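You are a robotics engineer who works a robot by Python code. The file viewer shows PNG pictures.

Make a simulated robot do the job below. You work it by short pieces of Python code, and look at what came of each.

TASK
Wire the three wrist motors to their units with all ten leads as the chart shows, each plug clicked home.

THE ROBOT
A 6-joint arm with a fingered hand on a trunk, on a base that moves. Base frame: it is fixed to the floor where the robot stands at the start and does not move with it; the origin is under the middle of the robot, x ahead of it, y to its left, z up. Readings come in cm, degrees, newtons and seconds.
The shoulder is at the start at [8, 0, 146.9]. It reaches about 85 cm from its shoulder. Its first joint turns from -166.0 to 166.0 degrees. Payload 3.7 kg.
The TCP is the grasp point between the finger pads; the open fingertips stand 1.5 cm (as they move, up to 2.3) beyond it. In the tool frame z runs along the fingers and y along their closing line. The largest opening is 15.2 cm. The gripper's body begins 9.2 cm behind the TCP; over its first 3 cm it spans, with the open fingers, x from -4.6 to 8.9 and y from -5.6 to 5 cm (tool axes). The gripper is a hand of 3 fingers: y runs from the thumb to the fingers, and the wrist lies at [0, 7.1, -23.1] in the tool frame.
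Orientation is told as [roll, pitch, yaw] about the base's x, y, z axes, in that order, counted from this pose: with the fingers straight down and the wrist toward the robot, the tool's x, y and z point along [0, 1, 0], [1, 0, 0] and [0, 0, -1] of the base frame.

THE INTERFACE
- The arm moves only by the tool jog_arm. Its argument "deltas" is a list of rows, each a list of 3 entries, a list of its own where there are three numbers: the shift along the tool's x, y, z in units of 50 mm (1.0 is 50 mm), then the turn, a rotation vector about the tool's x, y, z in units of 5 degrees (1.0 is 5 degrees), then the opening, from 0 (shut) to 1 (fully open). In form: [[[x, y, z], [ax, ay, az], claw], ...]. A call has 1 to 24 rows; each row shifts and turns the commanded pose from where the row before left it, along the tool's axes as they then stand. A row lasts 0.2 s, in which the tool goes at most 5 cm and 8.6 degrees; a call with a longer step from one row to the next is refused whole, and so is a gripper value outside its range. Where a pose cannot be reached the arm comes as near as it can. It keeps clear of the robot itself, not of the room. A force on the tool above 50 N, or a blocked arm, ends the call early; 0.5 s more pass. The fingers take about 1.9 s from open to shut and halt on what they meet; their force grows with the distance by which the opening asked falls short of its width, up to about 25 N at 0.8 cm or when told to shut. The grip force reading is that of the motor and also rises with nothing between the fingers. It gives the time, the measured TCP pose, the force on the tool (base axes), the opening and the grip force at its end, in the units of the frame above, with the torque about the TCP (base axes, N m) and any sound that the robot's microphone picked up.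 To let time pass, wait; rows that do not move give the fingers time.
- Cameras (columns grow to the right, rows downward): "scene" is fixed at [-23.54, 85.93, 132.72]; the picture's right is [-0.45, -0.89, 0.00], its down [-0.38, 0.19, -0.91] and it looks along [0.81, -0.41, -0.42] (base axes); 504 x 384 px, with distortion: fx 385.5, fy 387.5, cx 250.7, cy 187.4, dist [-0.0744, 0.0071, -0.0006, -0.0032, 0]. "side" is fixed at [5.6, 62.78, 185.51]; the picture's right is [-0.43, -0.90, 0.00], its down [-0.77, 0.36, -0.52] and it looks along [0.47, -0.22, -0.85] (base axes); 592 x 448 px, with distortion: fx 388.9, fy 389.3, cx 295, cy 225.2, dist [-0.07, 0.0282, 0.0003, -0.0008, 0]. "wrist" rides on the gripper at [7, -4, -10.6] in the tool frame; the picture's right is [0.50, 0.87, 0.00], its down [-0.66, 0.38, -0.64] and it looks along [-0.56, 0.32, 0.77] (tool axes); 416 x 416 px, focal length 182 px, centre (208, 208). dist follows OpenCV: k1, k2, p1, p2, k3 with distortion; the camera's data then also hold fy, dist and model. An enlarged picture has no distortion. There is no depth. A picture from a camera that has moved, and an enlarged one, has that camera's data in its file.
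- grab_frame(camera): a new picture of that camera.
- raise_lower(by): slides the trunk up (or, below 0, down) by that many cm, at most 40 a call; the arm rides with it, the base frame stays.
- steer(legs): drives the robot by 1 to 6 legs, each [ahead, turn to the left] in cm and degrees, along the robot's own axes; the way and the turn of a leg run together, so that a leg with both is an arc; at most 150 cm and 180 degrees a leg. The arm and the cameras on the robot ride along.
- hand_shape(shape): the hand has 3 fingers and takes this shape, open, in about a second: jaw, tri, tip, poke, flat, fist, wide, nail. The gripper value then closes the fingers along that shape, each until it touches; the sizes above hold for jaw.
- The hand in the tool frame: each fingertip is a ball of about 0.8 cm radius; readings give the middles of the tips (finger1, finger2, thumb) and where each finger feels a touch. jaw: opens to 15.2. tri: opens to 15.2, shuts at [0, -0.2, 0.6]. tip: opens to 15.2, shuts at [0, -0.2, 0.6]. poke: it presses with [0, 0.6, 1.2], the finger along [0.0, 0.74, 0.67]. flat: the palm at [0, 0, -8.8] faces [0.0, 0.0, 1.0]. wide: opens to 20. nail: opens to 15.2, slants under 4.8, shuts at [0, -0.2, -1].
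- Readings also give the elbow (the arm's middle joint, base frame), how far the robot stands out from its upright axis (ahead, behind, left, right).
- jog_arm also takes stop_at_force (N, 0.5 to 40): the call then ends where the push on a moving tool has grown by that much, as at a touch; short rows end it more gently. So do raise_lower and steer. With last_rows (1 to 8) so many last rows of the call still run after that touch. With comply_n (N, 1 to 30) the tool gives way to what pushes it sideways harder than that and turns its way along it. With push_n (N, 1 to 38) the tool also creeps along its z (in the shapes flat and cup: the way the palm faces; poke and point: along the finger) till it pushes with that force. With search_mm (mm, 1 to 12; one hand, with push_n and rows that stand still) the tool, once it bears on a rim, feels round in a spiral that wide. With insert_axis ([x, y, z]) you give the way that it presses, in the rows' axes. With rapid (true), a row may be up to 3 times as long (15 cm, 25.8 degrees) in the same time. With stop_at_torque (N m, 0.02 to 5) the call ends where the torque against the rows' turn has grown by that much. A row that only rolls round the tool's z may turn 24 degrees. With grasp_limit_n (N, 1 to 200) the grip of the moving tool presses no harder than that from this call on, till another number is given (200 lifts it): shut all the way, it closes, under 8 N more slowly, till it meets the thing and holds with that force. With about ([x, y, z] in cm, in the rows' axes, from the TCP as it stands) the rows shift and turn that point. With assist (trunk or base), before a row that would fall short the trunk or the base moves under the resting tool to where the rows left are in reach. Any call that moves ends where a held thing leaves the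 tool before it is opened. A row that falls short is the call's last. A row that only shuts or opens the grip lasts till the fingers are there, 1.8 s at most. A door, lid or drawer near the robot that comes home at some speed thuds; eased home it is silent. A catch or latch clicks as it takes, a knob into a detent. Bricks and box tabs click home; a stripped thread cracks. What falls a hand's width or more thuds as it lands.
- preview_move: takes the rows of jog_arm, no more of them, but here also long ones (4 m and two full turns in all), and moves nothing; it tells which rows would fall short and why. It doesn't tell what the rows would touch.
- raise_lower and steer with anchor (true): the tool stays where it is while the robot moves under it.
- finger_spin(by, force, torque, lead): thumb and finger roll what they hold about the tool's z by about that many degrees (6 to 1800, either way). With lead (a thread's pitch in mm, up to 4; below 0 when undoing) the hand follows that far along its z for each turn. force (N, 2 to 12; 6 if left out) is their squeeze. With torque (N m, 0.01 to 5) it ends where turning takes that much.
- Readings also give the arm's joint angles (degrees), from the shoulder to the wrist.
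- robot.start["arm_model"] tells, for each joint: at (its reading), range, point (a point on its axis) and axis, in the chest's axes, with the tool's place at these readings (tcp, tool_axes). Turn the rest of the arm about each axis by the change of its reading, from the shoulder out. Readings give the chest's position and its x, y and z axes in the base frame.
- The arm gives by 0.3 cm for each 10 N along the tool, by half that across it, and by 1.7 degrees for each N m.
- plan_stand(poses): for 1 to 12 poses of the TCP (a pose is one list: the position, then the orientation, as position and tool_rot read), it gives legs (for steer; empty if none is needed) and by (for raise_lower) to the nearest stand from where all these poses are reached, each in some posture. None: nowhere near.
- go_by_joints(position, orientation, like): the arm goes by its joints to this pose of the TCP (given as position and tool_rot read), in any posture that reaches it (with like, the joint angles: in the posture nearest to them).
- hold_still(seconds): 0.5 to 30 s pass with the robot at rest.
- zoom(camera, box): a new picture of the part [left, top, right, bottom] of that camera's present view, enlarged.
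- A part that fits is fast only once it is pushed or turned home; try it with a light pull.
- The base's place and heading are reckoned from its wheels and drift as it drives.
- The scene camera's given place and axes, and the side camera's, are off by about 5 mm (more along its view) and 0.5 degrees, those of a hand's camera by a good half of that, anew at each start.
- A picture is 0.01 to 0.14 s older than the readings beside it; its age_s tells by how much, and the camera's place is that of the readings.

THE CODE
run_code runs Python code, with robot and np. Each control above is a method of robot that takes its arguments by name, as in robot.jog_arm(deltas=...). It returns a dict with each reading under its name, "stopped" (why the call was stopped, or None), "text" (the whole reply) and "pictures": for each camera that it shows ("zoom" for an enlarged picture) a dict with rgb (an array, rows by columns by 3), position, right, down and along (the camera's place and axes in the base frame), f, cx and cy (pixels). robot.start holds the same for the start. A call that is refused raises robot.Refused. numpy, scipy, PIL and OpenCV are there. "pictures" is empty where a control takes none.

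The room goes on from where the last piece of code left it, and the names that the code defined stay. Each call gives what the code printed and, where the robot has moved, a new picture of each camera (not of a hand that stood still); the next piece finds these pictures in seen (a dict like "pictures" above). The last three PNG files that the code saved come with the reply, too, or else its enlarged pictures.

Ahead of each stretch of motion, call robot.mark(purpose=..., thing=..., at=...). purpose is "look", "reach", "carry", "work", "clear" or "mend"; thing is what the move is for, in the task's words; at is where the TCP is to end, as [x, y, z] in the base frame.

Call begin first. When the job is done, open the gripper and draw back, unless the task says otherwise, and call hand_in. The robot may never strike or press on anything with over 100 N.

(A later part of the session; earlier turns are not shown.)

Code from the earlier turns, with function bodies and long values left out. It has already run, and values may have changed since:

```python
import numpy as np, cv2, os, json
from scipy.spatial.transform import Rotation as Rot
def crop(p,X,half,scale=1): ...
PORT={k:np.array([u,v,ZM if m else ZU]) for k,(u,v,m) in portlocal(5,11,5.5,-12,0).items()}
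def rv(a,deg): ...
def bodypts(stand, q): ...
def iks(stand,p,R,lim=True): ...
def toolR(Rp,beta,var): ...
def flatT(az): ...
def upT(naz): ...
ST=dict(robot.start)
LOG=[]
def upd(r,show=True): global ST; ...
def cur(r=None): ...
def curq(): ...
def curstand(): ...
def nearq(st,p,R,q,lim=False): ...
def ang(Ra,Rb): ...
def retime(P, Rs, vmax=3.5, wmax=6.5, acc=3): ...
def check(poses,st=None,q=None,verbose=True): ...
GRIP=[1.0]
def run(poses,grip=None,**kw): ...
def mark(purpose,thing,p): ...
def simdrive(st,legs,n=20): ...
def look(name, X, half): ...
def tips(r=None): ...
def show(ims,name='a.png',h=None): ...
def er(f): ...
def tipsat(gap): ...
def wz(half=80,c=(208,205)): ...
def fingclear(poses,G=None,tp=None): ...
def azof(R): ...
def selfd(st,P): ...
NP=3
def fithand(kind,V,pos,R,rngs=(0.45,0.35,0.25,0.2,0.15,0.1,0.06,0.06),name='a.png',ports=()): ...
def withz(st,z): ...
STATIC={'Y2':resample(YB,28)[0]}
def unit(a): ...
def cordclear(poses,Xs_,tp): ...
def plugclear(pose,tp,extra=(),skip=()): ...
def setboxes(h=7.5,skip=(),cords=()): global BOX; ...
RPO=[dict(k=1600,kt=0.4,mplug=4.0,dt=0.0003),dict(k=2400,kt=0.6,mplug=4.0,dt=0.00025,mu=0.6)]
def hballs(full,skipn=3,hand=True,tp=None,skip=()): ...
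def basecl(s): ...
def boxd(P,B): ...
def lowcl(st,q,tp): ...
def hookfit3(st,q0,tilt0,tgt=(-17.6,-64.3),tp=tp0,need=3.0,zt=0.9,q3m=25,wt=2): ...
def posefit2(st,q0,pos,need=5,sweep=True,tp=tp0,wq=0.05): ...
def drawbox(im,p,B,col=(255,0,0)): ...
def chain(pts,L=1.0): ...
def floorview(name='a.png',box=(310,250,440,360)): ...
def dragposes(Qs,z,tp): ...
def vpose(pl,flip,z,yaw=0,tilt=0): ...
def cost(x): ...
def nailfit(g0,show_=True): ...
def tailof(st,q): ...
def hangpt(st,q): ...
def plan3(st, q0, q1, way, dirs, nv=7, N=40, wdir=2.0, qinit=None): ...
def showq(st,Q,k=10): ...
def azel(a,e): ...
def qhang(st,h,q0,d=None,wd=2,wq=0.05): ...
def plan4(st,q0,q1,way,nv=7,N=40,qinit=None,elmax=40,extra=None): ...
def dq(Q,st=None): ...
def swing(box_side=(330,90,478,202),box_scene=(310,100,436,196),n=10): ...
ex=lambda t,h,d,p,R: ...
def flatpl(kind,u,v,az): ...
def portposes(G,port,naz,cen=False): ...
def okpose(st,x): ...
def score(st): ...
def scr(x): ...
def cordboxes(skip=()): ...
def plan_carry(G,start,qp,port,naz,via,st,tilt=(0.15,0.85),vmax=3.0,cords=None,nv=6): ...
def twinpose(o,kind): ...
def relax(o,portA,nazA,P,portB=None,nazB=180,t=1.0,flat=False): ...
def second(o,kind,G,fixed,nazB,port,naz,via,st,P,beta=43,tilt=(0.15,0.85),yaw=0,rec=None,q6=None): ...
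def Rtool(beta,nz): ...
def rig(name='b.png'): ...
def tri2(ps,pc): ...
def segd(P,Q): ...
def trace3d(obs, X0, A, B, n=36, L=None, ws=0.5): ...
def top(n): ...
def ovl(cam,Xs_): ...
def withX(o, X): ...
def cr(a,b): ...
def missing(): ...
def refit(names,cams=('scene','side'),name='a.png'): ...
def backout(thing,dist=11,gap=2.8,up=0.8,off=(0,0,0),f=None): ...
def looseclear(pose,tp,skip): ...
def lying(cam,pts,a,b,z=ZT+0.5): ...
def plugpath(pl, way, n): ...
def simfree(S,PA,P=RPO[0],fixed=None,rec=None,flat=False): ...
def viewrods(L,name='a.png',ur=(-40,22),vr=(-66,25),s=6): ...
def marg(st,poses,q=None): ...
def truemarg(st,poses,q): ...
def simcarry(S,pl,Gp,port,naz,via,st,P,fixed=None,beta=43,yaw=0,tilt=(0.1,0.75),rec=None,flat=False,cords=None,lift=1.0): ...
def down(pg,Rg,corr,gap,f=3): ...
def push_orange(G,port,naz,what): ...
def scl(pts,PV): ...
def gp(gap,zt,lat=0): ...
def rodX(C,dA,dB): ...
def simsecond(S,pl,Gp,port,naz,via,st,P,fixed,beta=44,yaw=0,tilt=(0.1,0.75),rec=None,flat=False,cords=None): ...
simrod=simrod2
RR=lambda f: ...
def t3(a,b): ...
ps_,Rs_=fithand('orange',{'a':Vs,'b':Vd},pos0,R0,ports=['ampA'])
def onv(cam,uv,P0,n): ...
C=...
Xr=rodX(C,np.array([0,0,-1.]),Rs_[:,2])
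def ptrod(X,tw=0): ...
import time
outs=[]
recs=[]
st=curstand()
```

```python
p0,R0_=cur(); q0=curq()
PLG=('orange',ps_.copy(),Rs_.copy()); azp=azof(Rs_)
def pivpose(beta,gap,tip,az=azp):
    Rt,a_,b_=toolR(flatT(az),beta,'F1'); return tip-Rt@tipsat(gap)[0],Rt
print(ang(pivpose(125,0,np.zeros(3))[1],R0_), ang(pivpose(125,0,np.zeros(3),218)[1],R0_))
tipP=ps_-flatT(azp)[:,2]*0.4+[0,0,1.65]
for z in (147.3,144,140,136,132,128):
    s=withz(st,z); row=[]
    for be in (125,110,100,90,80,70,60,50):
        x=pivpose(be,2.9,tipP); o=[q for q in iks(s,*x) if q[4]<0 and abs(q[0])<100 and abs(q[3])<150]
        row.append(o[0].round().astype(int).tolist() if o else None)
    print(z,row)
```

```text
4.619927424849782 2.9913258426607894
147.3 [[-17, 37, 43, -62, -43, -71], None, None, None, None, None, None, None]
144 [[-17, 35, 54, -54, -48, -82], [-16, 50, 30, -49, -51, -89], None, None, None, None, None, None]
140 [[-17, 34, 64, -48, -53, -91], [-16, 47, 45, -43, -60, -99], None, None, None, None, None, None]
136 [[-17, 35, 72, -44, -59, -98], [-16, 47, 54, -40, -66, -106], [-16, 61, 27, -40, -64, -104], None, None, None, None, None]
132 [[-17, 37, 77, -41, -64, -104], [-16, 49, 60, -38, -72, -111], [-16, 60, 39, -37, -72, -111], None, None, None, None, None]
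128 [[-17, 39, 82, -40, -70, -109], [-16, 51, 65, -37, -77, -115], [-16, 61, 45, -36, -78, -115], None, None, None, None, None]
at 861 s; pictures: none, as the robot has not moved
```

```python
def trunkcl(s):
    Rb=rv([0,0,1],s[2]); c=np.array([[-6,-11,0],[-6,11,0]])@Rb.T+[s[0],s[1],0]; return -34.2-c[:,0].max()
for legs in ([[10,0]],[[13,0]],[[16,0]],[[16,20]],[[20,30]],[[25,40]]):
    s0=simdrive(st,legs)[-1]; print(legs,np.round(s0,1),'base',round(basecl(s0),1),'trunk',round(trunkcl(s0),1))
    for z in (147.3,142,137):
        s=withz(s0,z); row=[]
        for be in (125,90,75,65,55,45):
            x=pivpose(be,2.9,tipP); o=[q for q in iks(s,*x) if q[4]<0 and abs(q[0])<100 and abs(q[3])<150]
            row.append(o[0][1:].round().astype(int).tolist() if o else None)
        print('   ',z,row)
```

```text
[[10, 0]] [-46.4 -29.8  30.8 147.4] base 1.4 trunk 11.7
    147.3 [[16, 79, -53, -54, -84], [45, 38, -39, -69, -105], None, None, None, None]
    142 [[16, 90, -47, -62, -95], [43, 54, -36, -80, -113], None, None, None, None]
    137 [[18, 98, -44, -69, -103], [44, 63, -36, -88, -119], None, None, None, None]
[[13, 0]] [-43.8 -28.3  30.8 147.4] base 1.6 trunk 9.2
    147.3 [[11, 86, -52, -57, -85], [37, 55, -37, -76, -109], None, None, None, None]
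    142 [[12, 97, -47, -64, -95], [37, 66, -36, -86, -116], [55, 28, -35, -81, -114], None, None, None]
    137 [[14, 105, -44, -71, -103], [38, 74, -36, -93, -122], [52, 45, -34, -93, -122], None, None, None]
[[16, 0]] [-41.2 -26.8  30.8 147.4] base 2.1 trunk 6.6
    147.3 [[6, 92, -53, -59, -85], [30, 66, -37, -81, -111], [48, 31, -35, -79, -110], None, None, None]
    142 [[7, 103, -48, -67, -95], [31, 76, -37, -90, -118], [44, 50, -35, -91, -119], None, None, None]
    137 [[10, 111, -45, -74, -103], [33, 84, -37, -98, -123], [45, 60, -35, -100, -125], [57, 32, -33, -95, -122], None, None]
[[16, 20]] [-42.9 -24.6  50.8 147.4] base 4.8 trunk 4.0
    147.3 [[4, 95, -47, -53, -93], [28, 70, -35, -79, -118], [44, 39, -35, -78, -118], None, None, None]
    142 [[5, 105, -42, -61, -102], [29, 79, -34, -87, -124], [42, 55, -34, -90, -126], None, None, None]
    137 [[8, 113, -38, -69, -110], [32, 86, -34, -95, -129], [43, 64, -34, -98, -131], [53, 40, -34, -95, -129], None, None]
[[20, 30]] [-41.2 -20.8  60.8 147.4] base 7.9 trunk 0.3
    147.3 [[-2, 102, -42, -49, -99], [22, 81, -33, -80, -123], [34, 59, -34, -84, -126], [48, 29, -35, -80, -122], None, None]
    142 [[-1, 112, -37, -58, -108], [23, 90, -33, -89, -129], [34, 70, -34, -94, -132], [43, 50, -34, -93, -132], None, None]
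    137 [[2, 120, -34, -67, -115], [26, 96, -33, -97, -134], [36, 77, -34, -102, -138], [43, 60, -35, -102, -138], [55, 33, -34, -97, -134], None]
[[25, 40]] [-39.5 -16.   70.8 147.4] base 12.2 trunk -3.1
    147.3 [[-8, 108, -34, -44, -108], [15, 91, -31, -80, -130], [26, 73, -33, -87, -133], [35, 55, -34, -88, -133], None, None]
    142 [[-6, 118, -29, -54, -116], [17, 99, -30, -89, -135], [27, 82, -33, -96, -139], [34, 67, -34, -98, -140], [43, 45, -35, -96, -138], None]
    137 [[-3, 127, -26, -64, -122], [21, 106, -31, -98, -140], [30, 89, -34, -104, -144], [36, 75, -35, -106, -146], [43, 58, -36, -105, -145], [55, 26, -36, -98, -139]]
at 861 s; pictures: none, as the robot has not moved
```

```python
for l in LOG[-45:]:
    ft=np.array(l['fingertips']); rr=[round(float(ft[i,:2]@er(f)[0][:2]),2) for i,f in enumerate(('f1','f2','th'))]
    print(l['time'],'gap',l['finger_gap'],'ff',l['finger_force'],'r',rr,'z',ft[:,2].tolist(),'F',l['force'],l['stopped'])
```

```text
768.7 gap 2.23 ff 0.0 r [2.03, 2.01, 1.89] z [0.61, 0.63, 0.57] F [0.2, 0.4, 0.2] None
770.1 gap 1.76 ff 14.5 r [0.98, 1.48, 1.49] z [0.37, 0.43, 0.49] F [0.1, -2.1, 0.1] None
771.7 gap 1.75 ff 14.2 r [0.98, 1.53, 1.49] z [0.37, 0.49, 0.49] F [0.2, -1.3, 0.0] None
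774.4 gap 1.78 ff 19.7 r [0.72, 1.52, 1.4] z [0.21, 0.52, 0.54] F [-2.9, -3.9, 15.4] None
776.1 gap 1.54 ff 13.9 r [0.72, 1.55, 1.45] z [0.21, 0.48, 0.47] F [0.4, -1.6, -1.5] None
778.2 gap 2.77 ff 0.0 r [2.22, 2.2, 2.13] z [0.6, 0.64, 0.58] F [-1.0, 0.3, 0.3] None
778.8 gap 2.77 ff 0.0 r [2.22, 2.2, 2.13] z [0.6, 0.64, 0.58] F [1.0, -0.1, -0.8] None
784.1 gap 4.34 ff 0.0 r [3.03, 3.05, 2.97] z [0.58, 0.58, 0.61] F [0.6, 0.3, -0.3] None
786.3 gap 3.36 ff 0.0 r [1.99, 2.08, 2.22] z [0.44, 0.33, 0.4] F [0.2, -0.2, -0.3] None
788.2 gap 3.25 ff 0.1 r [2.48, 2.5, 2.41] z [0.59, 0.61, 0.58] F [0.8, -0.4, 1.1] stopped in row 5: the force on the tool changed by as much as was asked; the commanded pose now lies on the row's line, as far along as the tool got
789.3 gap 2.79 ff 20.3 r [0.79, 1.66, 1.74] z [-0.07, 0.23, 0.36] F [0.1, -0.2, 5.3] None
790.6 gap 2.65 ff 14.6 r [0.73, 1.72, 1.74] z [-0.11, 0.4, 0.36] F [0.5, 0.2, -0.4] None
794.0 gap 2.63 ff 18.2 r [0.66, 1.62, 1.74] z [-0.15, 0.29, 0.36] F [-0.3, -0.5, 0.0] None
795.3 gap 2.64 ff 20.5 r [0.66, 1.62, 1.74] z [-0.15, 0.29, 0.36] F [-0.3, -0.9, 0.2] stopped in row 4: the force on the tool changed by as much as was asked; the commanded pose now lies on the row's line, as far along as the tool got
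796.2 gap 3.31 ff 0.0 r [0.91, 1.95, 2.12] z [-0.14, 0.19, 0.33] F [0.4, -0.7, -0.3] None
798.9 gap 3.37 ff 0.2 r [2.43, 2.5, 2.59] z [0.65, 0.63, 0.68] F [-0.5, -0.1, -0.6] None
801.0 gap 3.13 ff 0.1 r [2.34, 2.46, 2.36] z [0.53, 0.66, 0.62] F [0.1, 0.2, 0.7] stopped in row 8: the force on the tool changed by as much as was asked; the commanded pose now lies on the row's line, as far along as the tool got
802.5 gap 2.7 ff 20.0 r [1.05, 1.53, 2.06] z [0.18, 0.36, 0.44] F [-0.2, -0.6, 7.4] None
803.8 gap 2.65 ff 14.3 r [0.78, 1.64, 2.03] z [0.04, 0.45, 0.38] F [-0.3, -0.1, 0.1] None
807.7 gap 2.77 ff 14.4 r [1.0, 1.81, 1.83] z [0.24, 0.36, 0.41] F [0.2, -0.1, -0.9] None
808.7 gap 2.72 ff 14.3 r [1.0, 1.71, 1.83] z [0.24, 0.34, 0.41] F [-1.0, -0.3, -0.6] None
810.7 gap 2.72 ff 24.6 r [0.78, 1.63, 1.76] z [0.07, 0.27, 0.35] F [-1.2, -1.8, -0.6] stopped in row 7: the force on the tool changed by as much as was asked; the commanded pose now lies on the row's line, as far along as the tool got
813.0 gap 2.72 ff 24.7 r [0.78, 1.63, 1.73] z [0.07, 0.27, 0.37] F [-0.5, -0.5, -2.9] stopped in row 9: the force on the tool changed by as much as was asked; the commanded pose now lies on the row's line, as far along as the tool got
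814.7 gap 3.27 ff 0.0 r [2.34, 2.4, 2.39] z [0.61, 0.6, 0.53] F [0.8, -0.8, -0.5] None
815.5 gap 3.26 ff 0.0 r [2.34, 2.4, 2.52] z [0.61, 0.6, 0.61] F [0.0, -1.1, 0.9] None
820.5 gap 4.75 ff 0.1 r [3.23, 3.24, 3.22] z [0.68, 0.63, 0.49] F [1.1, -0.5, 0.5] None
822.8 gap 4.29 ff 0.1 r [2.99, 2.9, 2.87] z [0.54, 0.58, 0.64] F [-0.3, 0.2, 2.4] stopped in row 9: the force on the tool changed by as much as was asked; the commanded pose now lies on the row's line, as far along as the tool got
824.1 gap 3.04 ff 2.1 r [1.35, 1.85, 2.0] z [0.24, 0.41, 0.44] F [-0.1, -0.5, 1.0] None
826.0 gap 2.33 ff 19.8 r [0.96, 1.64, 1.74] z [0.23, 0.42, 0.41] F [-2.5, -1.9, 9.5] None
827.3 gap 2.26 ff 20.3 r [0.56, 1.64, 1.74] z [0.15, 0.42, 0.41] F [0.4, -0.5, -0.2] None
829.6 gap 2.21 ff 20.3 r [0.51, 1.64, 1.74] z [-0.01, 0.42, 0.41] F [0.1, -0.1, -0.8] None
830.9 gap 2.11 ff 19.5 r [0.48, 1.64, 1.74] z [0.1, 0.48, 0.41] F [0.7, -0.1, 0.9] stopped in row 4: the force on the tool changed by as much as was asked; the commanded pose now lies on the row's line, as far along as the tool got
832.4 gap 3.33 ff 0.1 r [2.37, 2.48, 2.46] z [0.53, 0.56, 0.63] F [0.1, 0.9, -0.8] None
835.1 gap 3.38 ff 0.1 r [2.48, 2.51, 2.46] z [0.55, 0.58, 0.63] F [-0.3, 0.4, -0.1] None
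837.3 gap 3.08 ff 0.1 r [2.3, 2.34, 2.32] z [0.63, 0.56, 0.57] F [0.8, -0.5, 1.0] stopped in row 8: the force on the tool changed by as much as was asked; the commanded pose now lies on the row's line, as far along as the tool got
838.8 gap 2.7 ff 19.9 r [0.76, 1.8, 1.79] z [-0.08, 0.4, 0.36] F [0.0, 0.1, 7.5] None
840.1 gap 2.53 ff 15.3 r [0.7, 1.8, 1.87] z [-0.01, 0.4, 0.51] F [0.2, -0.1, -0.4] None
843.2 gap 2.55 ff 19.7 r [0.55, 1.73, 1.72] z [-0.02, 0.32, 0.44] F [0.2, -0.3, -1.3] None
846.0 gap 2.52 ff 20.1 r [0.68, 1.73, 1.72] z [0.01, 0.32, 0.44] F [-0.4, -0.7, -0.8] None
852.1 gap 2.11 ff 14.4 r [0.17, 1.72, 1.77] z [-0.08, 0.55, 0.53] F [-0.4, -0.6, -0.7] None
854.7 gap 2.12 ff 14.2 r [0.17, 1.72, 1.77] z [-0.08, 0.55, 0.53] F [-0.2, -0.7, -0.6] None
855.4 gap 2.12 ff 14.2 r [0.17, 1.72, 1.77] z [-0.08, 0.55, 0.53] F [-0.3, -0.2, -1.1] None
857.3 gap 1.56 ff 20.4 r [-0.6, 1.47, 1.38] z [-0.45, 0.55, 0.49] F [0.4, 0.9, 0.3] None
859.6 gap 0.59 ff 5.4 r [-0.58, 1.47, 1.3] z [-0.15, 0.7, 0.75] F [1.6, -2.0, 18.2] None
860.7 gap 0.62 ff 4.9 r [-0.65, 1.47, 1.3] z [-0.27, 0.7, 0.75] F [1.7, -2.2, 24.4] None
at 861 s; pictures: none, as the robot has not moved
```

```python
p0,R0_=cur(); TP0=np.array(ST['fingertips']); M_t=(TP0[1]+TP0[2])/2; M0=p0+R0_@M_t
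ax0=flatT(azp)[:,2]; A0=ps_+Rs_[:,2]*((M0-ps_)@Rs_[:,2]); print('pinch mid',M0.round(2),'axis pt',A0.round(2),'e',np.linalg.norm(M0-A0).round(2))
zt=-R0_[:,2]; print('tilt',np.degrees(np.arccos(zt[2])).round(1),'toward',np.degrees(np.arctan2(zt[1],zt[0]))%360)
d=R0_@(TP0[2]-TP0[1]); print('pinch line az',np.degrees(np.arctan2(d[1],d[0])),d)
```

```text
pinch mid [-0.29 10.84 94.6 ] axis pt [-0.22 10.85 93.91] e 0.7
tilt 36.5 toward 222.31353626394053
pinch line az -49.833814742858934 [ 1.55674179 -1.84436196 -0.12916635]
at 861 s; pictures: none, as the robot has not moved
```

```python
def tiltto(tau,phi): return rv([-np.sin(np.radians(phi)),np.cos(np.radians(phi)),0],tau)
Rvert=tiltto(36.5,222.3).T@R0_; print(Rvert[:,2].round(3))
dl_t=(TP0[2]-TP0[1])/np.linalg.norm(TP0[2]-TP0[1])
def swivel(A,yaw,tau,phi,e=0.72):
    R=tiltto(tau,phi)@rv([0,0,1],-yaw)@Rvert; d=R@dl_t; t=np.cross(d,[0,0,1.]); t/=np.linalg.norm(t); n=np.cross(t,d)
    return (np.array([A[0],A[1],93.91])+e*n-R@M_t,R),np.degrees(np.arctan2(t[1],t[0]))%360,np.degrees(np.arcsin(d[2]))
from scipy.interpolate import PchipInterpolator as PC
KEY=np.array([[0,-0.22,10.85,0,36.5,222.3],[1,-2.3,11.0,12,26,222],[2,-2.9,11.3,45,19,225],[3,-2.9,11.4,85,17,228],[4,-2.6,11.7,125,26,235],[5,-1.8,12.0,158,44,243]])
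kf=PC(KEY[:,0],KEY[:,1:])
def sw(s): k_=kf(s); return swivel(k_[:2],k_[2],k_[3],k_[4])
SS=np.linspace(0,5,21); PS=[sw(s)[0] for s in SS]
print('az',[int(sw(s)[1]) for s in SS]); print('lat',[int(sw(s)[2]) for s in SS]); print((PS[0][0]-p0).round(2))
for z in (140,136,133,130,127):
    s_=withz(st,z); qs=nearq(s_,p0,R0_,q0); print(z,qs.round(),truemarg(s_,PS[::2],qs)); c=check(PS,st=s_,q=qs)
    if c: print('   self',min((selfd(s_,bodypts(s_,q)[0])-bodypts(s_,q)[1]).min().round(1) for q in c['Q']))
tpn=TP0.copy()
print('plugs',[plugclear(x,tpn) for x in PS]); print('cords',cordclear(PS,[STATIC[k_] for k_ in('G1','O3','Y2','G2')],tpn)); setboxes(h=0.1); print([fingclear([x],tp=tpn) for x in PS]); setboxes()
```

```text
[ 0.  0. -1.]
az [220, 218, 216, 212, 208, 202, 194, 185, 175, 165, 155, 144, 133, 122, 111, 100, 90, 81, 72, 66, 60]
lat [-3, -3, -4, -6, -7, -9, -12, -14, -15, -17, -17, -18, -18, -18, -18, -18, -17, -14, -10, -5, 0]
[ 0.1  -0.02  0.02]
140 [-18.  30.  66. -52. -55. -83.] [(60, 66), (51, 64), (43, 60), (33, 49), (25, 27), None, None, None, None, (22, 24), (25, 38)]
  out of reach at 9 [-3.8 11.1 95.2]
136 [-18.  30.  74. -48. -60. -91.] [(54, 74), (46, 72), (37, 67), (27, 57), (19, 41), None, None, None, None, (12, 40), (18, 50)]
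  out of reach at 10 [-3.8 11.2 95.2]
133 [-18.  31.  79. -45. -64. -96.] [(50, 79), (42, 77), (33, 72), (23, 62), (14, 48), (12, 26), None, None, (8, 27), (6, 46), (13, 56)]
  out of reach at 11 [-3.8 11.4 95.2]
130 [ -18.   33.   83.  -44.  -68. -100.] [(46, 83), (38, 80), (29, 75), (19, 66), (10, 52), (6, 35), None, None, (1, 34), (1, 51), (9, 60)]
  out of reach at 12 [-3.7 11.5 95.3]
127 [ -18.   34.   87.  -42.  -72. -104.] [(43, 86), (34, 84), (25, 78), (15, 69), (6, 55), (1, 39), None, None, (-4, 39), (-2, 54), (5, 64)]
  out of reach at 12 [-3.7 11.5 95.3]
plugs [2.4, 3.0, 3.6, 4.2, 4.4, 4.0, 3.6, 3.4, 3.5, 3.7, 4.2, 4.2, 3.9, 3.6, 3.5, 3.4, 3.4, 3.4, 3.4, 3.3, 3.4]
cords [2.7, 2.4, 2.1, 1.8, 1.7, 1.8, 1.9, 2.2, 1.6, 1.0, 0.7, 0.5, 0.5, 0.8, 1.0, 1.4, 1.7, 2.0, 2.5, 2.7, 2.6]
[0.81, 0.83, 0.8, 0.76, 0.72, 0.67, 0.6, 0.54, 0.48, 0.44, 0.41, 0.4, 0.39, 0.38, 0.36, 0.35, 0.37, 0.43, 0.51, 0.62, 0.72]
at 861 s; pictures: none, as the robot has not moved
```

```python
def trypath(s_,PS):
    qs=nearq(s_,p0,R0_,q0); Q=[]
    for x in PS:
        q=nearq(s_,*x,qs)
        if q is None: Q.append(None); continue
        qs=q; Q.append(q.round().astype(int).tolist())
    return Q
for legs,z in (([[0,0]],133),([[6,3]],140),([[8,4]],143),([[10,5]],144),([[12,6]],147.3)):
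    s_=withz(simdrive(st,legs)[-1],z); print(legs,z,round(basecl(s_),1),round(trunkcl(s_),1),trypath(s_,PS[::2]))
for tm in (24,28,32):
    K2=KEY.copy(); K2[2:5,4]=[tm,tm,max(tm,26)]; kf2=PC(K2[:,0],K2[:,1:]); P2=[swivel(kf2(s)[:2],*kf2(s)[2:])[0] for s in SS]
    for z in (140,135): print(tm,z,trypath(withz(st,z),P2[::2]))
```

```text
[[0, 0]] 133 2.9 20.3 [[-17, 31, 79, -45, -64, -96], [-19, 34, 77, -44, -73, -97], [-20, 39, 72, -44, -82, -93], [-20, 46, 63, -42, -92, -82], [-19, 54, 48, -38, -100, -66], [-18, 65, 27, -29, -102, -45], None, None, [-10, 65, 27, 10, -107, 5], [-6, 55, 47, 25, -108, 18], [-1, 47, 56, 41, -102, 25]]
[[6, 3]] 140 1.8 14.6 [[-16, 19, 84, -49, -61, -89], [-18, 22, 84, -47, -70, -91], [-18, 26, 81, -45, -80, -88], [-19, 32, 74, -43, -91, -79], [-18, 38, 65, -38, -102, -65], [-16, 44, 55, -30, -110, -48], [-14, 50, 45, -18, -113, -29], [-11, 49, 47, -4, -115, -10], [-7, 44, 56, 11, -115, 7], [-3, 38, 64, 26, -109, 19], [3, 32, 69, 41, -100, 24]]
[[8, 4]] 143 1.7 12.7 [[-16, 15, 84, -52, -58, -84], [-17, 18, 84, -48, -67, -87], [-18, 22, 81, -46, -77, -85], [-18, 27, 75, -43, -89, -77], [-17, 34, 67, -38, -100, -63], [-16, 39, 58, -30, -108, -46], [-13, 44, 50, -18, -113, -28], [-10, 44, 51, -4, -114, -10], [-6, 39, 59, 11, -113, 6], [-2, 34, 67, 25, -107, 18], [4, 28, 70, 41, -98, 21]]
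[[10, 5]] 144 1.8 10.9 [[-15, 12, 86, -52, -58, -83], [-17, 14, 87, -49, -68, -86], [-18, 18, 85, -46, -78, -84], [-18, 23, 79, -43, -90, -77], [-17, 30, 72, -38, -102, -63], [-15, 35, 64, -30, -110, -47], [-13, 39, 57, -18, -115, -28], [-9, 39, 59, -4, -117, -10], [-5, 35, 66, 11, -115, 7], [0, 29, 72, 25, -108, 18], [6, 24, 74, 41, -99, 21]]
[[12, 6]] 147.3 2.1 9.0 [[-15, 8, 84, -56, -55, -77], [-17, 11, 84, -51, -64, -81], [-18, 14, 83, -47, -75, -80], [-17, 20, 78, -43, -87, -73], [-16, 26, 71, -37, -98, -60], [-15, 31, 64, -29, -107, -45], [-12, 35, 58, -18, -112, -27], [-9, 34, 60, -4, -114, -9], [-4, 30, 66, 11, -111, 6], [1, 25, 72, 25, -105, 16], [7, 21, 73, 40, -95, 18]]
24 140 [[-17, 30, 66, -52, -55, -83], [-19, 33, 64, -48, -64, -87], [-20, 37, 60, -46, -72, -83], [-20, 42, 54, -44, -81, -72], [-19, 48, 44, -38, -89, -56], [-18, 55, 31, -29, -92, -39], None, None, None, None, [-1, 48, 39, 40, -89, 15]]
24 135 [[-17, 31, 76, -47, -61, -93], [-19, 34, 74, -45, -71, -95], [-20, 38, 69, -44, -79, -90], [-20, 42, 63, -43, -88, -79], [-19, 48, 55, -38, -97, -63], [-18, 53, 46, -29, -103, -46], [-16, 59, 35, -18, -106, -27], [-13, 65, 23, -4, -103, -10], None, [-6, 56, 39, 24, -104, 16], [-1, 46, 53, 41, -98, 23]]
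28 140 [[-17, 30, 66, -52, -55, -83], [-19, 34, 64, -47, -64, -87], [-20, 37, 60, -46, -72, -83], [-20, 40, 57, -44, -80, -71], [-19, 43, 52, -38, -88, -56], [-18, 49, 44, -29, -94, -40], [-16, 54, 34, -17, -97, -24], [-13, 63, 16, -3, -90, -10], None, [-6, 61, 18, 24, -88, 9], [-1, 48, 39, 40, -89, 15]]
28 135 [[-17, 31, 76, -47, -61, -93], [-19, 35, 73, -44, -71, -95], [-20, 38, 69, -44, -79, -90], [-20, 40, 66, -43, -87, -78], [-19, 44, 62, -38, -96, -62], [-18, 49, 55, -30, -104, -46], [-16, 53, 47, -18, -108, -28], [-13, 57, 40, -4, -108, -11], [-10, 61, 31, 10, -105, 4], [-6, 55, 41, 25, -104, 16], [-1, 46, 53, 41, -98, 23]]
32 140 [[-17, 30, 66, -52, -55, -83], [-19, 34, 64, -47, -64, -88], [-20, 37, 60, -46, -72, -83], [-20, 38, 59, -44, -79, -70], [-20, 40, 58, -38, -87, -55], [-18, 44, 52, -29, -94, -40], [-16, 48, 46, -17, -98, -25], [-13, 52, 39, -3, -98, -10], [-9, 56, 29, 11, -95, 2], [-5, 54, 33, 25, -93, 11], [-1, 48, 39, 40, -89, 15]]
32 135 [[-17, 31, 76, -47, -61, -93], [-19, 35, 73, -44, -71, -95], [-20, 38, 69, -44, -79, -90], [-20, 39, 69, -44, -86, -77], [-20, 41, 67, -38, -95, -61], [-18, 45, 62, -30, -103, -45], [-16, 48, 56, -18, -108, -28], [-13, 52, 51, -3, -110, -11], [-9, 54, 44, 12, -108, 4], [-5, 52, 47, 26, -105, 16], [-1, 46, 53, 41, -98, 23]]
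at 861 s; pictures: none, as the robot has not moved
```

```python
KEY=np.array([[0,-0.32,10.87,0,36.5,222.3],[1,-2.4,10.7,12,26,222],[2,-3.1,10.7,45,23,222],[3,-3.2,10.6,85,28,222],[4,-3.0,10.9,125,32,224],[5,-2.2,11.8,158,44,240]])
kf=PC(KEY[:,0],KEY[:,1:]); PS=[sw(s)[0] for s in SS]
print('az',[int(sw(s)[1]) for s in SS]); print('lat',[int(sw(s)[2]) for s in SS]); print((PS[0][0]-p0).round(2))
for z in (138,137,136):
    s_=withz(st,z); print(z,trypath(s_,PS[::2])); c=check(PS,st=s_,q=nearq(s_,p0,R0_,q0))
    if c: print('   self',min((selfd(s_,bodypts(s_,q)[0])-bodypts(s_,q)[1]).min().round(1) for q in c['Q']))
print('plugs',[plugclear(x,tpn) for x in PS]); print('cords',cordclear(PS,[STATIC[k_] for k_ in('G1','O3','Y2','G2')],tpn)); setboxes(h=0.1); print([fingclear([x],tp=tpn) for x in PS]); setboxes()
print([ (l['time'],l['force'],l['chest position'][2]) for i,l in enumerate(LOG) if i>0 and abs(l['chest position'][2]-LOG[i-1]['chest position'][2])>2 and np.linalg.norm(np.array(l['position'])-LOG[i-1]['position'])<1.5])
for i,l in enumerate(LOG):
    if i>0 and abs(l['chest position'][2]-LOG[i-1]['chest position'][2])>2 and np.linalg.norm(np.array(l['position'])-LOG[i-1]['position'])<1.5: print((np.array(l['position'])-LOG[i-1]['position']).round(2),round(l['chest position'][2]-LOG[i-1]['chest position'][2],1),round(l['time']-LOG[i-1]['time'],1))
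```

```text
az [220, 218, 216, 212, 208, 203, 195, 185, 176, 166, 156, 145, 134, 122, 110, 98, 88, 79, 70, 64, 59]
lat [-3, -3, -4, -6, -7, -9, -12, -15, -18, -20, -24, -27, -29, -29, -29, -27, -24, -21, -16, -9, -1]
[-0.   -0.    0.02]
138 [[-18, 30, 71, -50, -58, -87], [-19, 33, 69, -46, -67, -90], [-19, 37, 65, -45, -75, -87], [-20, 41, 59, -43, -85, -76], [-20, 47, 50, -39, -94, -60], [-18, 50, 45, -31, -100, -43], [-17, 51, 45, -20, -104, -25], [-14, 51, 44, -7, -106, -8], [-11, 50, 47, 6, -105, 7], [-8, 46, 53, 20, -101, 18], [-2, 44, 52, 39, -94, 21]]
  rows 21 margins [144.  73.  42. 114.   9.  82.] hand 2.4 arm 8.1 maxdq 9 end [ -2.  44.  52.  39. -94.  21.]
   self 7.5
137 [[-18, 30, 72, -49, -59, -89], [-19, 33, 71, -46, -68, -92], [-19, 37, 67, -45, -77, -88], [-20, 42, 61, -43, -86, -77], [-20, 47, 52, -39, -95, -61], [-18, 50, 47, -31, -102, -44], [-17, 51, 47, -20, -106, -26], [-14, 51, 47, -7, -108, -8], [-11, 50, 49, 6, -107, 7], [-8, 46, 55, 21, -103, 19], [-2, 44, 54, 39, -96, 22]]
  rows 21 margins [144.  73.  45. 115.   7.  80.] hand 2.4 arm 7.5 maxdq 9 end [ -2.  44.  54.  39. -96.  22.]
   self 7.5
136 [[-18, 30, 74, -48, -60, -91], [-19, 34, 73, -45, -69, -93], [-19, 37, 69, -44, -78, -89], [-20, 42, 63, -43, -88, -78], [-20, 47, 54, -39, -97, -63], [-18, 50, 49, -31, -104, -45], [-17, 51, 49, -20, -108, -27], [-14, 51, 49, -7, -110, -9], [-11, 50, 51, 6, -109, 8], [-8, 47, 56, 21, -105, 20], [-2, 44, 56, 39, -97, 24]]
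  rows 21 margins [144.  73.  47. 116.   5.  79.] hand 2.4 arm 7.0 maxdq 9 end [ -2.  44.  56.  39. -97.  24.]
   self 7.5
plugs [2.5, 3.1, 3.8, 4.3, 4.6, 4.1, 3.6, 3.2, 3.0, 3.0, 3.2, 3.6, 4.1, 4.6, 4.5, 4.3, 3.6, 3.0, 2.6, 2.6, 2.9]
cords [2.7, 2.4, 2.1, 2.0, 1.9, 2.0, 2.1, 2.1, 1.8, 1.5, 0.9, 0.5, 0.5, 0.5, 0.9, 1.3, 1.7, 2.1, 2.1, 2.2, 2.5]
[0.81, 0.83, 0.8, 0.77, 0.72, 0.66, 0.59, 0.5, 0.43, 0.34, 0.24, 0.15, 0.08, 0.05, 0.05, 0.09, 0.14, 0.22, 0.34, 0.51, 0.71]
[]
at 861 s; pictures: none, as the robot has not moved
```

```python
mark('mend','toppled orange TWIST plug on the amplifier',p0)
r=upd(robot.raise_lower(by=-8.3,anchor=True))
print((cur()[0]-p0).round(2),ang(cur()[1],R0_),ST['fingertips'])
def lieplug(pos,R,X=None,name='a.png',wrist=False,rngs=(0.6,0.45,0.35,0.25,0.2,0.15,0.1,0.06)):
    X=pos-R[:,2]*1.5
    V={cm:crop(look(cm,X,6),X,150,2) for cm in('scene','side')}
    a,b=fithand('orange',V,pos,R,name=name,rngs=rngs); T=tips(); t=b[:,2]; h=np.cross([0,0,1.],t); h/=np.linalg.norm(h); n=np.cross(t,h)
    print('  shoulder',a.round(2),'az %.1f pitch %.1f'%(azof(b),np.degrees(np.arcsin(t[2]))),'tips (behind,left,up)',[[round(float(x),2) for x in(-(k_-a)@t,(k_-a)@h,(k_-a)@n)] for k_ in T]); return a,b
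ps1,Rs1=lieplug(ps_,Rs_)
```

```text
t=862.3 tcp [-1.02 10.1  94.79] F [ 1.6 -0.5 20.7] gap 0.62 ff 5.0 q [-18  29  69 -51 -56 -85] zc 139.49 | touch: [[-0.22, -0.41, 0.38], [-1.41, 0.3, 1.37], [-0.13, -0.89, 0.9]]
[-0.04 -0.04  0.01] 0.0999999999999949 [[-0.49, -0.25, -0.3], [-1.39, 0.74, 0.61], [-0.02, -1.3, 0.75]]
  fit moved [-0.02 -0.    0.02] [ 0.6  0.1 -9.3] res 0.007
  shoulder [-0.86 10.26 93.85] az -136.2 pitch -5.3 tips (behind,left,up) [[0.18, 0.01, 1.5], [0.99, -1.26, 0.9], [0.74, 1.18, 0.64]]
at 862 s; pictures: scene, wrist, side, a.png
```

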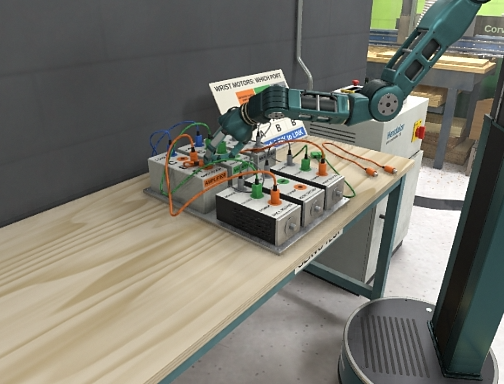

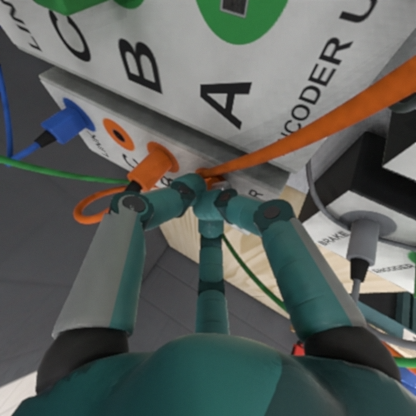

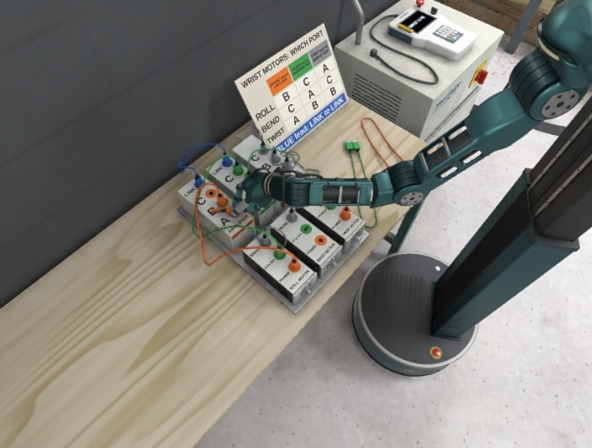

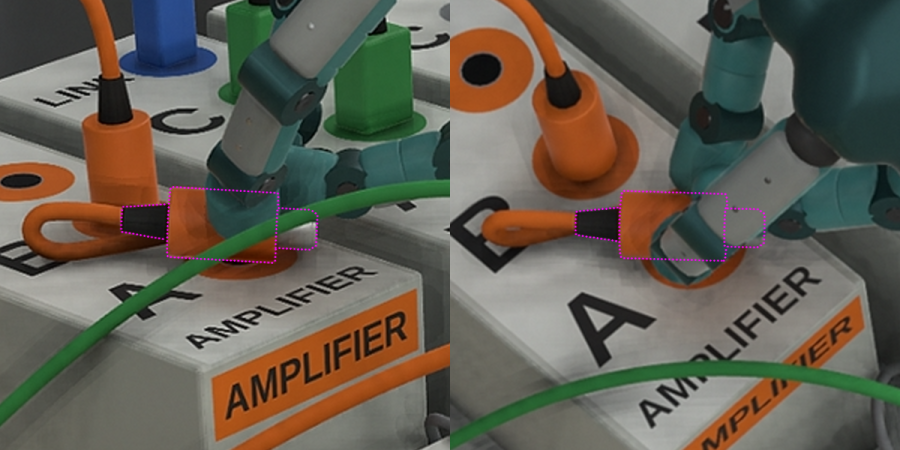

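```python
def swstage(s0,s1,dz=0,pre=None,vmax=0.7,wmax=5.5):
    D=[sw(s)[0] for s in np.linspace(s0,s1,60)]; p,R=cur(); dp=p-D[0][0]; dR=R@D[0][1].T
    P=np.array([x[0]+dp for x in D]); Rs=Rot.from_matrix([dR@x[1] for x in D]); ps=retime(P,Rs,vmax=vmax,wmax=wmax,acc=2); n=len(ps)
    pre=pre or 0
    ps=([(p+[0,0,pre],R)] if pre else [])+[(a+[0,0,pre+dz*(i+1)/n],b) for i,(a,b) in enumerate(ps)]
    c=check(ps)
    if c is None or c['m']<3: return
    r=run(ps); print('   tips',r['fingertips'],'off plan',(cur()[0]-D[-1][0]).round(2)); return r
GRIP[0]=0.
r=swstage(0,1.5,pre=0.45)
M=cur()[0]+cur()[1]@np.array(ST['fingertips'])[1:].mean(0); a_=sw(1.5)[1]+3
ps1,Rs1=lieplug(np.r_[M[:2],93.9]+flatT(a_)[:,2]*0.9,flatT(a_))
```

```text
rows 9 margins [144.  83.  56. 114.  31.  83.] hand 3.5 arm 8.9 maxdq 5 end [-20.  41.  58. -44. -84. -75.]
t=864.5 tcp [-3.51 10.2  95.19] F [ 2.6 -1.2 16.1] gap 0.61 ff 5.1 q [-20  41  58 -44 -83 -74] zc 139.54 | touch: [-, [-1.47, 0.36, 1.45], [-0.17, -0.88, 0.96]] ; joints allow a turn about the tool's z of: [60.0, -80.0]
   left [-0.16 -0.1   0.26] 0.14
   tips [[-0.42, -0.16, -0.1], [-1.39, 0.74, 0.61], [0.01, -1.31, 0.75]] off plan [0.13 0.06 0.17]
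  fit moved [-0.02 -0.06 -0.38] [ 8.2 -4.2 -0.7] res 0.006
  shoulder [-3.15 10.47 93.84] az -166.1 pitch -8.2 tips (behind,left,up) [[0.19, 0.14, 1.6], [0.74, -1.21, 1.26], [0.57, 1.18, 0.6]]
at 864 s; pictures: scene, wrist, side, a.png
```

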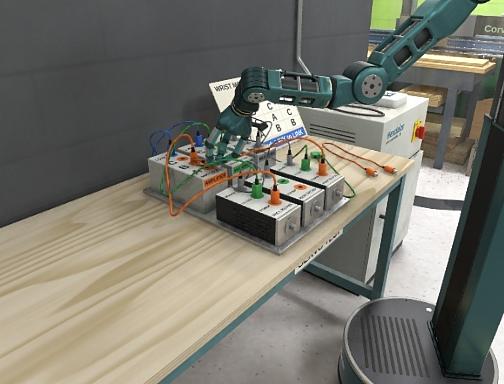

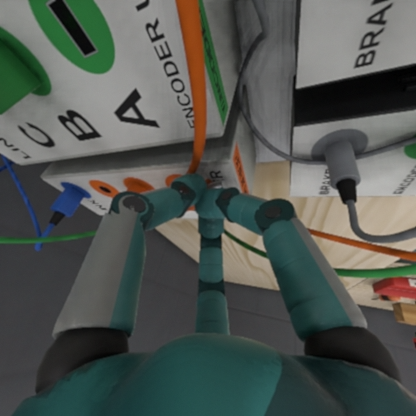

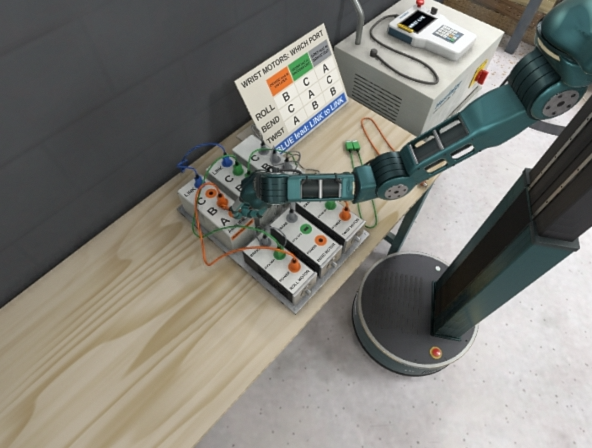

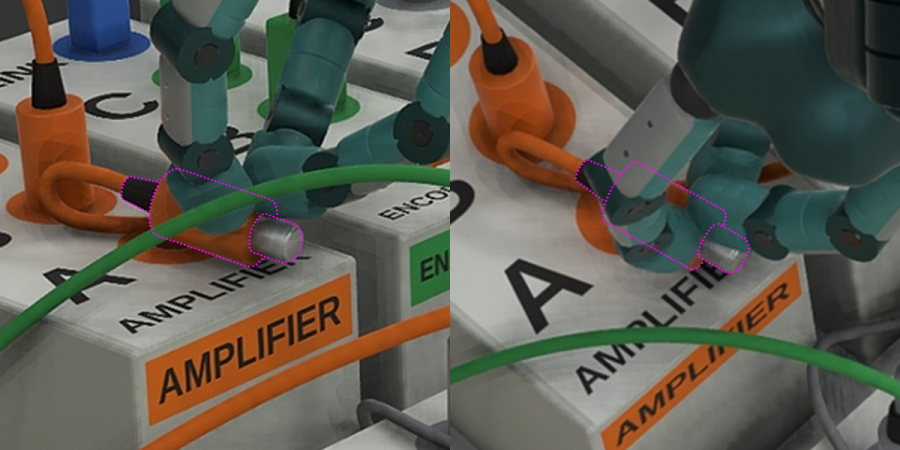

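```python
KEY=np.array([[0,-0.32,10.87,0,36.5,222.3],[1,-2.4,10.7,12,26,222],[1.5,*kf(1.5)],[2,-2.9,11.0,45,23,222],[3,-2.8,11.5,85,28,222],[4,-2.3,11.6,125,32,224],[5,-2.3,11.4,158,44,240]])
kf=PC(KEY[:,0],KEY[:,1:]); print(trypath(curstand(),[sw(s)[0] for s in SS[::2]]))
r=swstage(1.5,2.75,pre=0.35)
def relie(s):
    M=cur()[0]+cur()[1]@np.array(ST['fingertips'])[1:].mean(0); a_=sw(s)[1]-3
    return lieplug(np.r_[M[:2],93.9]+flatT(a_)[:,2]*0.7,flatT(a_))
ps1,Rs1=relie(2.75); print(sw(2.75)[1])
```

```text
[[-18, 29, 69, -51, -56, -85], [-19, 32, 68, -47, -65, -89], [-20, 36, 64, -45, -74, -85], [-20, 41, 58, -44, -83, -74], [-20, 47, 46, -39, -91, -58], [-19, 52, 39, -30, -96, -40], [-17, 53, 37, -20, -99, -23], [-14, 55, 35, -7, -100, -7], [-12, 53, 39, 6, -99, 7], [-7, 47, 49, 20, -98, 17], [-1, 42, 52, 38, -93, 20]]
  rows 11 margins [144.  71.  36. 121.  16.  97.] hand 3.0 arm 13.2 maxdq 5 end [-18.  53.  38. -25. -99. -32.]
t=867.2 tcp [-3.97 11.07 95.16] F [ 0.6 -0.7 10.4] gap 0.6 ff 5.1 q [-18  54  35 -25 -98 -31] zc 139.54 | touch: [-, [-1.61, 0.44, 1.48], [-0.22, -0.82, 0.79]] ; joints allow a turn about the tool's z of: [210.0, -130.0]
   left [0.24 0.27 0.46] 0.76
   tips [[-0.42, -0.16, -0.1], [-1.63, 0.88, 0.73], [-0.05, -1.33, 0.73]] off plan [-0.11 -0.2   0.07]
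  fit moved [-0.29 -0.14  0.06] [ 3.1 11.4  2. ] res 0.007
  shoulder [-3.37 11.64 93.76] az 153.8 pitch -2.9 tips (behind,left,up) [[0.22, 0.83, 1.55], [1.06, -0.76, 1.45], [0.4, 1.62, 0.31]]
145.31616993907795
at 867 s; pictures: scene, wrist, side, a.png
```

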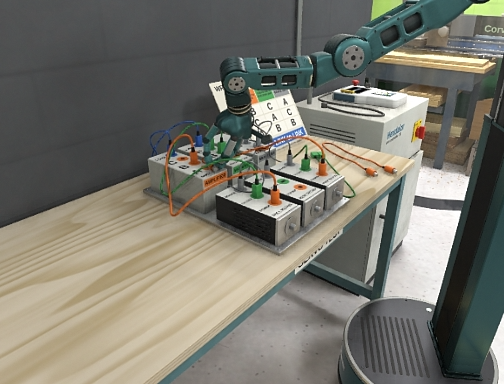

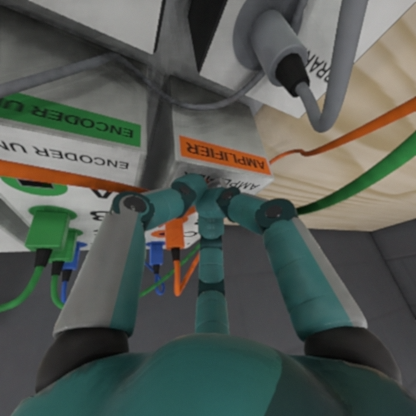

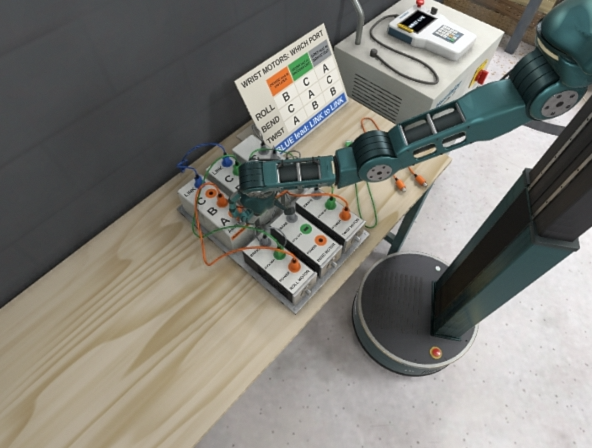

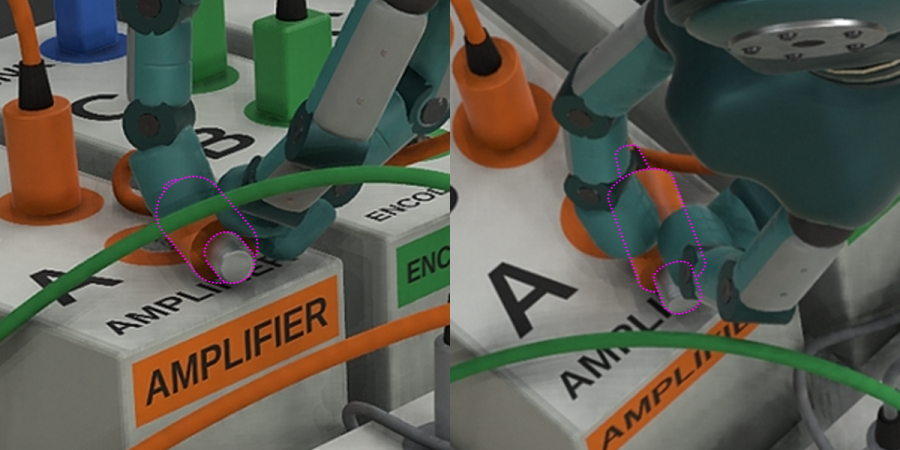

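```python
X=ps1-Rs1[:,2]*3.5
a=crop(look('scene',X,6),X,130,3); b=crop(look('side',X,6),X,130,3)
show([a['rgb'],b['rgb']],'b.png',h=780)
```

```text
at 868 s; pictures: b.png
```

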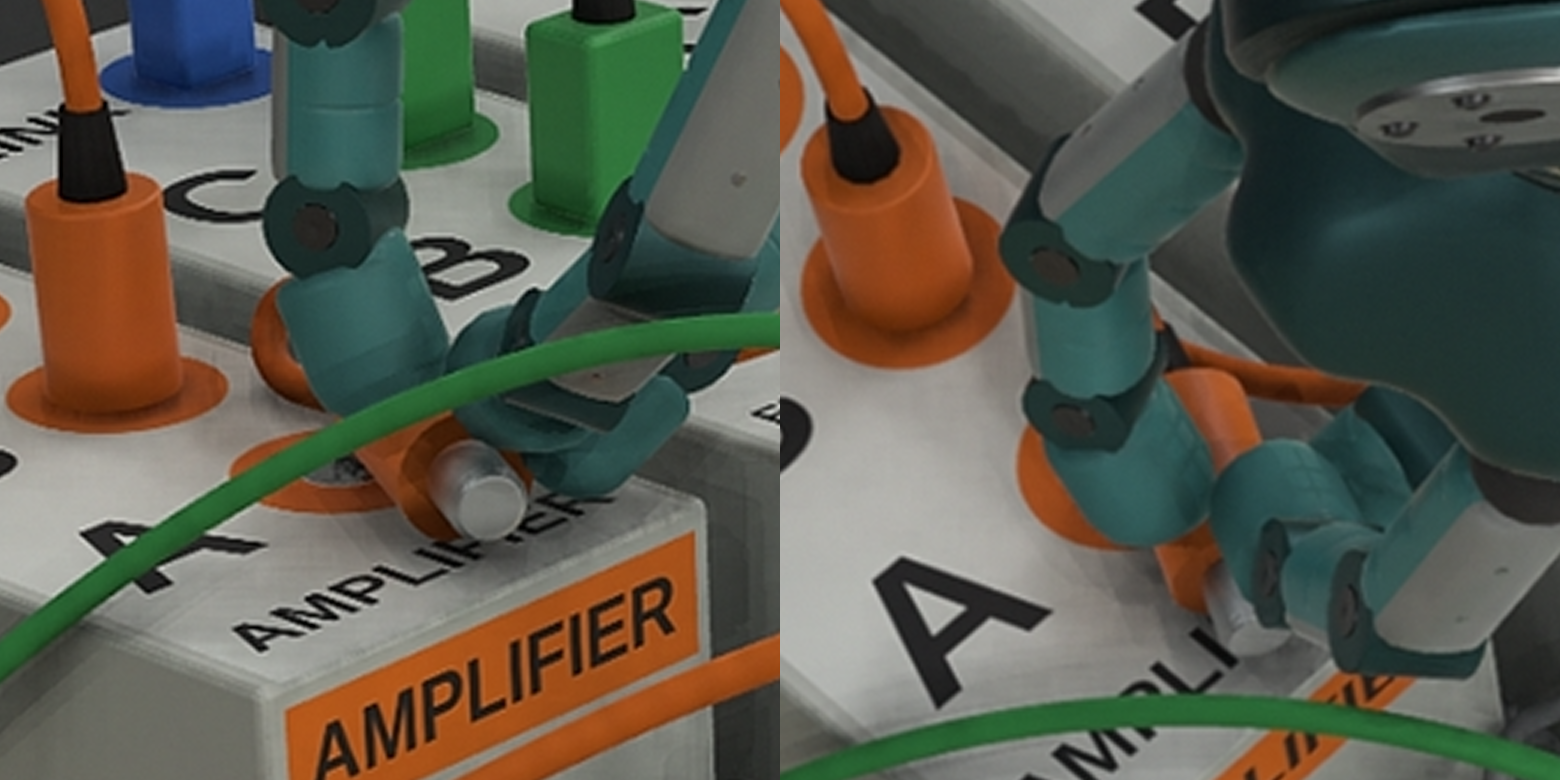

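```python
k275=kf(2.75).copy()
KEY=np.array([[2,-2.9,11.0,45,23,222],[2.75,*k275],[3.4,-2.15,10.9,101,29,222],[4,-1.85,10.3,125,33,226],[5,-2.1,9.7,158,46,241]])
kf=PC(KEY[:,0],KEY[:,1:]); S2=np.linspace(2.75,5,10); P2=[sw(s)[0] for s in S2]
print([ (int(sw(s)[1]),int(sw(s)[2])) for s in S2]); print(truemarg(curstand(),P2,curq()))
tpn=np.array(ST['fingertips']); print('plugs',[plugclear(x,tpn) for x in P2]); setboxes(h=0.1); print([fingclear([x],tp=tpn) for x in P2]); setboxes()
r=swstage(2.75,3.9)
ps1,Rs1=lieplug(np.r_[(cur()[0]+cur()[1]@np.array(ST['fingertips'])[1:].mean(0))[:2],93.85]+flatT(sw(3.9)[1]+10)[:,2]*0.7,flatT(sw(3.9)[1]+10)); print(sw(3.9)[1])
```

```text
[(145, -27), (134, -28), (122, -29), (110, -29), (99, -27), (88, -24), (78, -21), (70, -15), (64, -8), (59, 0)]
[(17, 37), (16, 35), (15, 34), (14, 36), (13, 40), (13, 45), (13, 50), (15, 54), (17, 56), (19, 56)]
plugs [3.9, 3.9, 3.5, 3.3, 3.3, 3.5, 3.7, 3.8, 3.9, 4.0]
[0.16, 0.11, 0.08, 0.07, 0.09, 0.14, 0.23, 0.35, 0.51, 0.53]
  rows 10 margins [146.  69.  32. 140.  13. 143.] hand 3.1 arm 16.1 maxdq 4 end [ -10.   51.   43.    4. -102.    2.]
t=870.1 tcp [-2.74 10.87 95.61] F [ 0.7  4.7 13.4] gap 0.52 ff 13.9 q [ -10   52   42    4 -102    2] zc 139.48 | touch: [-, [-1.61, 0.5, 1.48], [-0.21, -0.89, 0.98]] ; joints allow a turn about the tool's z of: [170.0, -180.0]
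   left [-0.05 -0.35 -0.19] 0.99
   tips [[-0.89, -0.57, -0.49], [-1.49, 0.88, 0.59], [0.0, -1.15, 0.63]] off plan [-0.06  0.14  0.26]
  fit moved [-0.48 -0.29 -0.42] [ 0.7 -3.6 37. ] res 0.010
  shoulder [-1.72 10.83 93.56] az 99.2 pitch -1.8 tips (behind,left,up) [[1.01, 1.18, 2.08], [0.6, -0.67, 1.89], [0.09, 1.59, 0.91]]
92.34471921998677
at 870 s; pictures: scene, wrist, side, a.png
```

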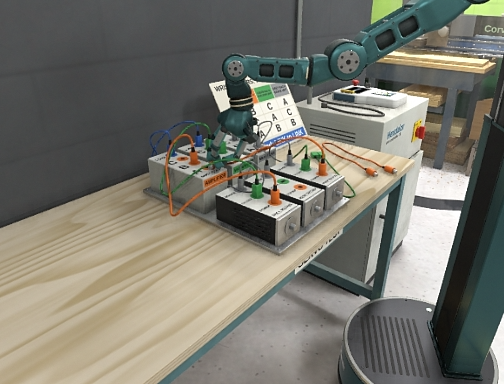

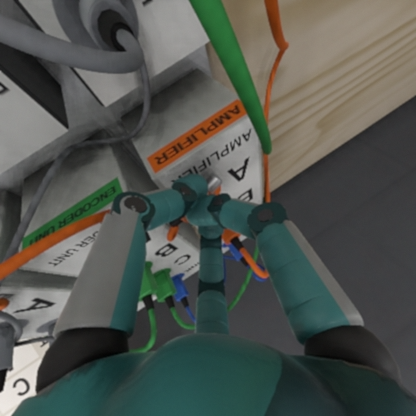

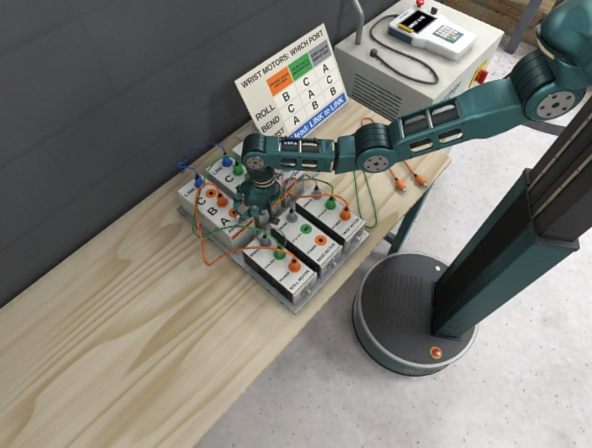

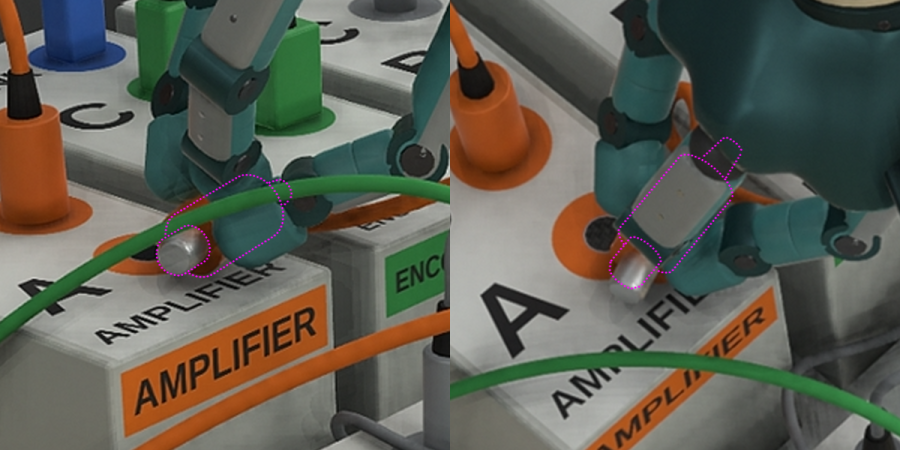

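```python
X=np.array([-1.7,10.3,94.3])
Vs=crop(look('scene',X,6),X,110,3); Vd=crop(look('side',X,6),X,110,3); w=wz(45)
show([Vs['rgb'],Vd['rgb'],w['rgb']],'b.png',h=660); print(Vs['rgb'].shape,w['rgb'].shape); print(tips().round(2))
```

```text
(660, 660, 3) (416, 416, 3)
[[-2.74  9.7  95.67]
 [-0.98 10.4  95.47]
 [-3.28 10.51 94.47]]
at 872 s; pictures: b.png
```

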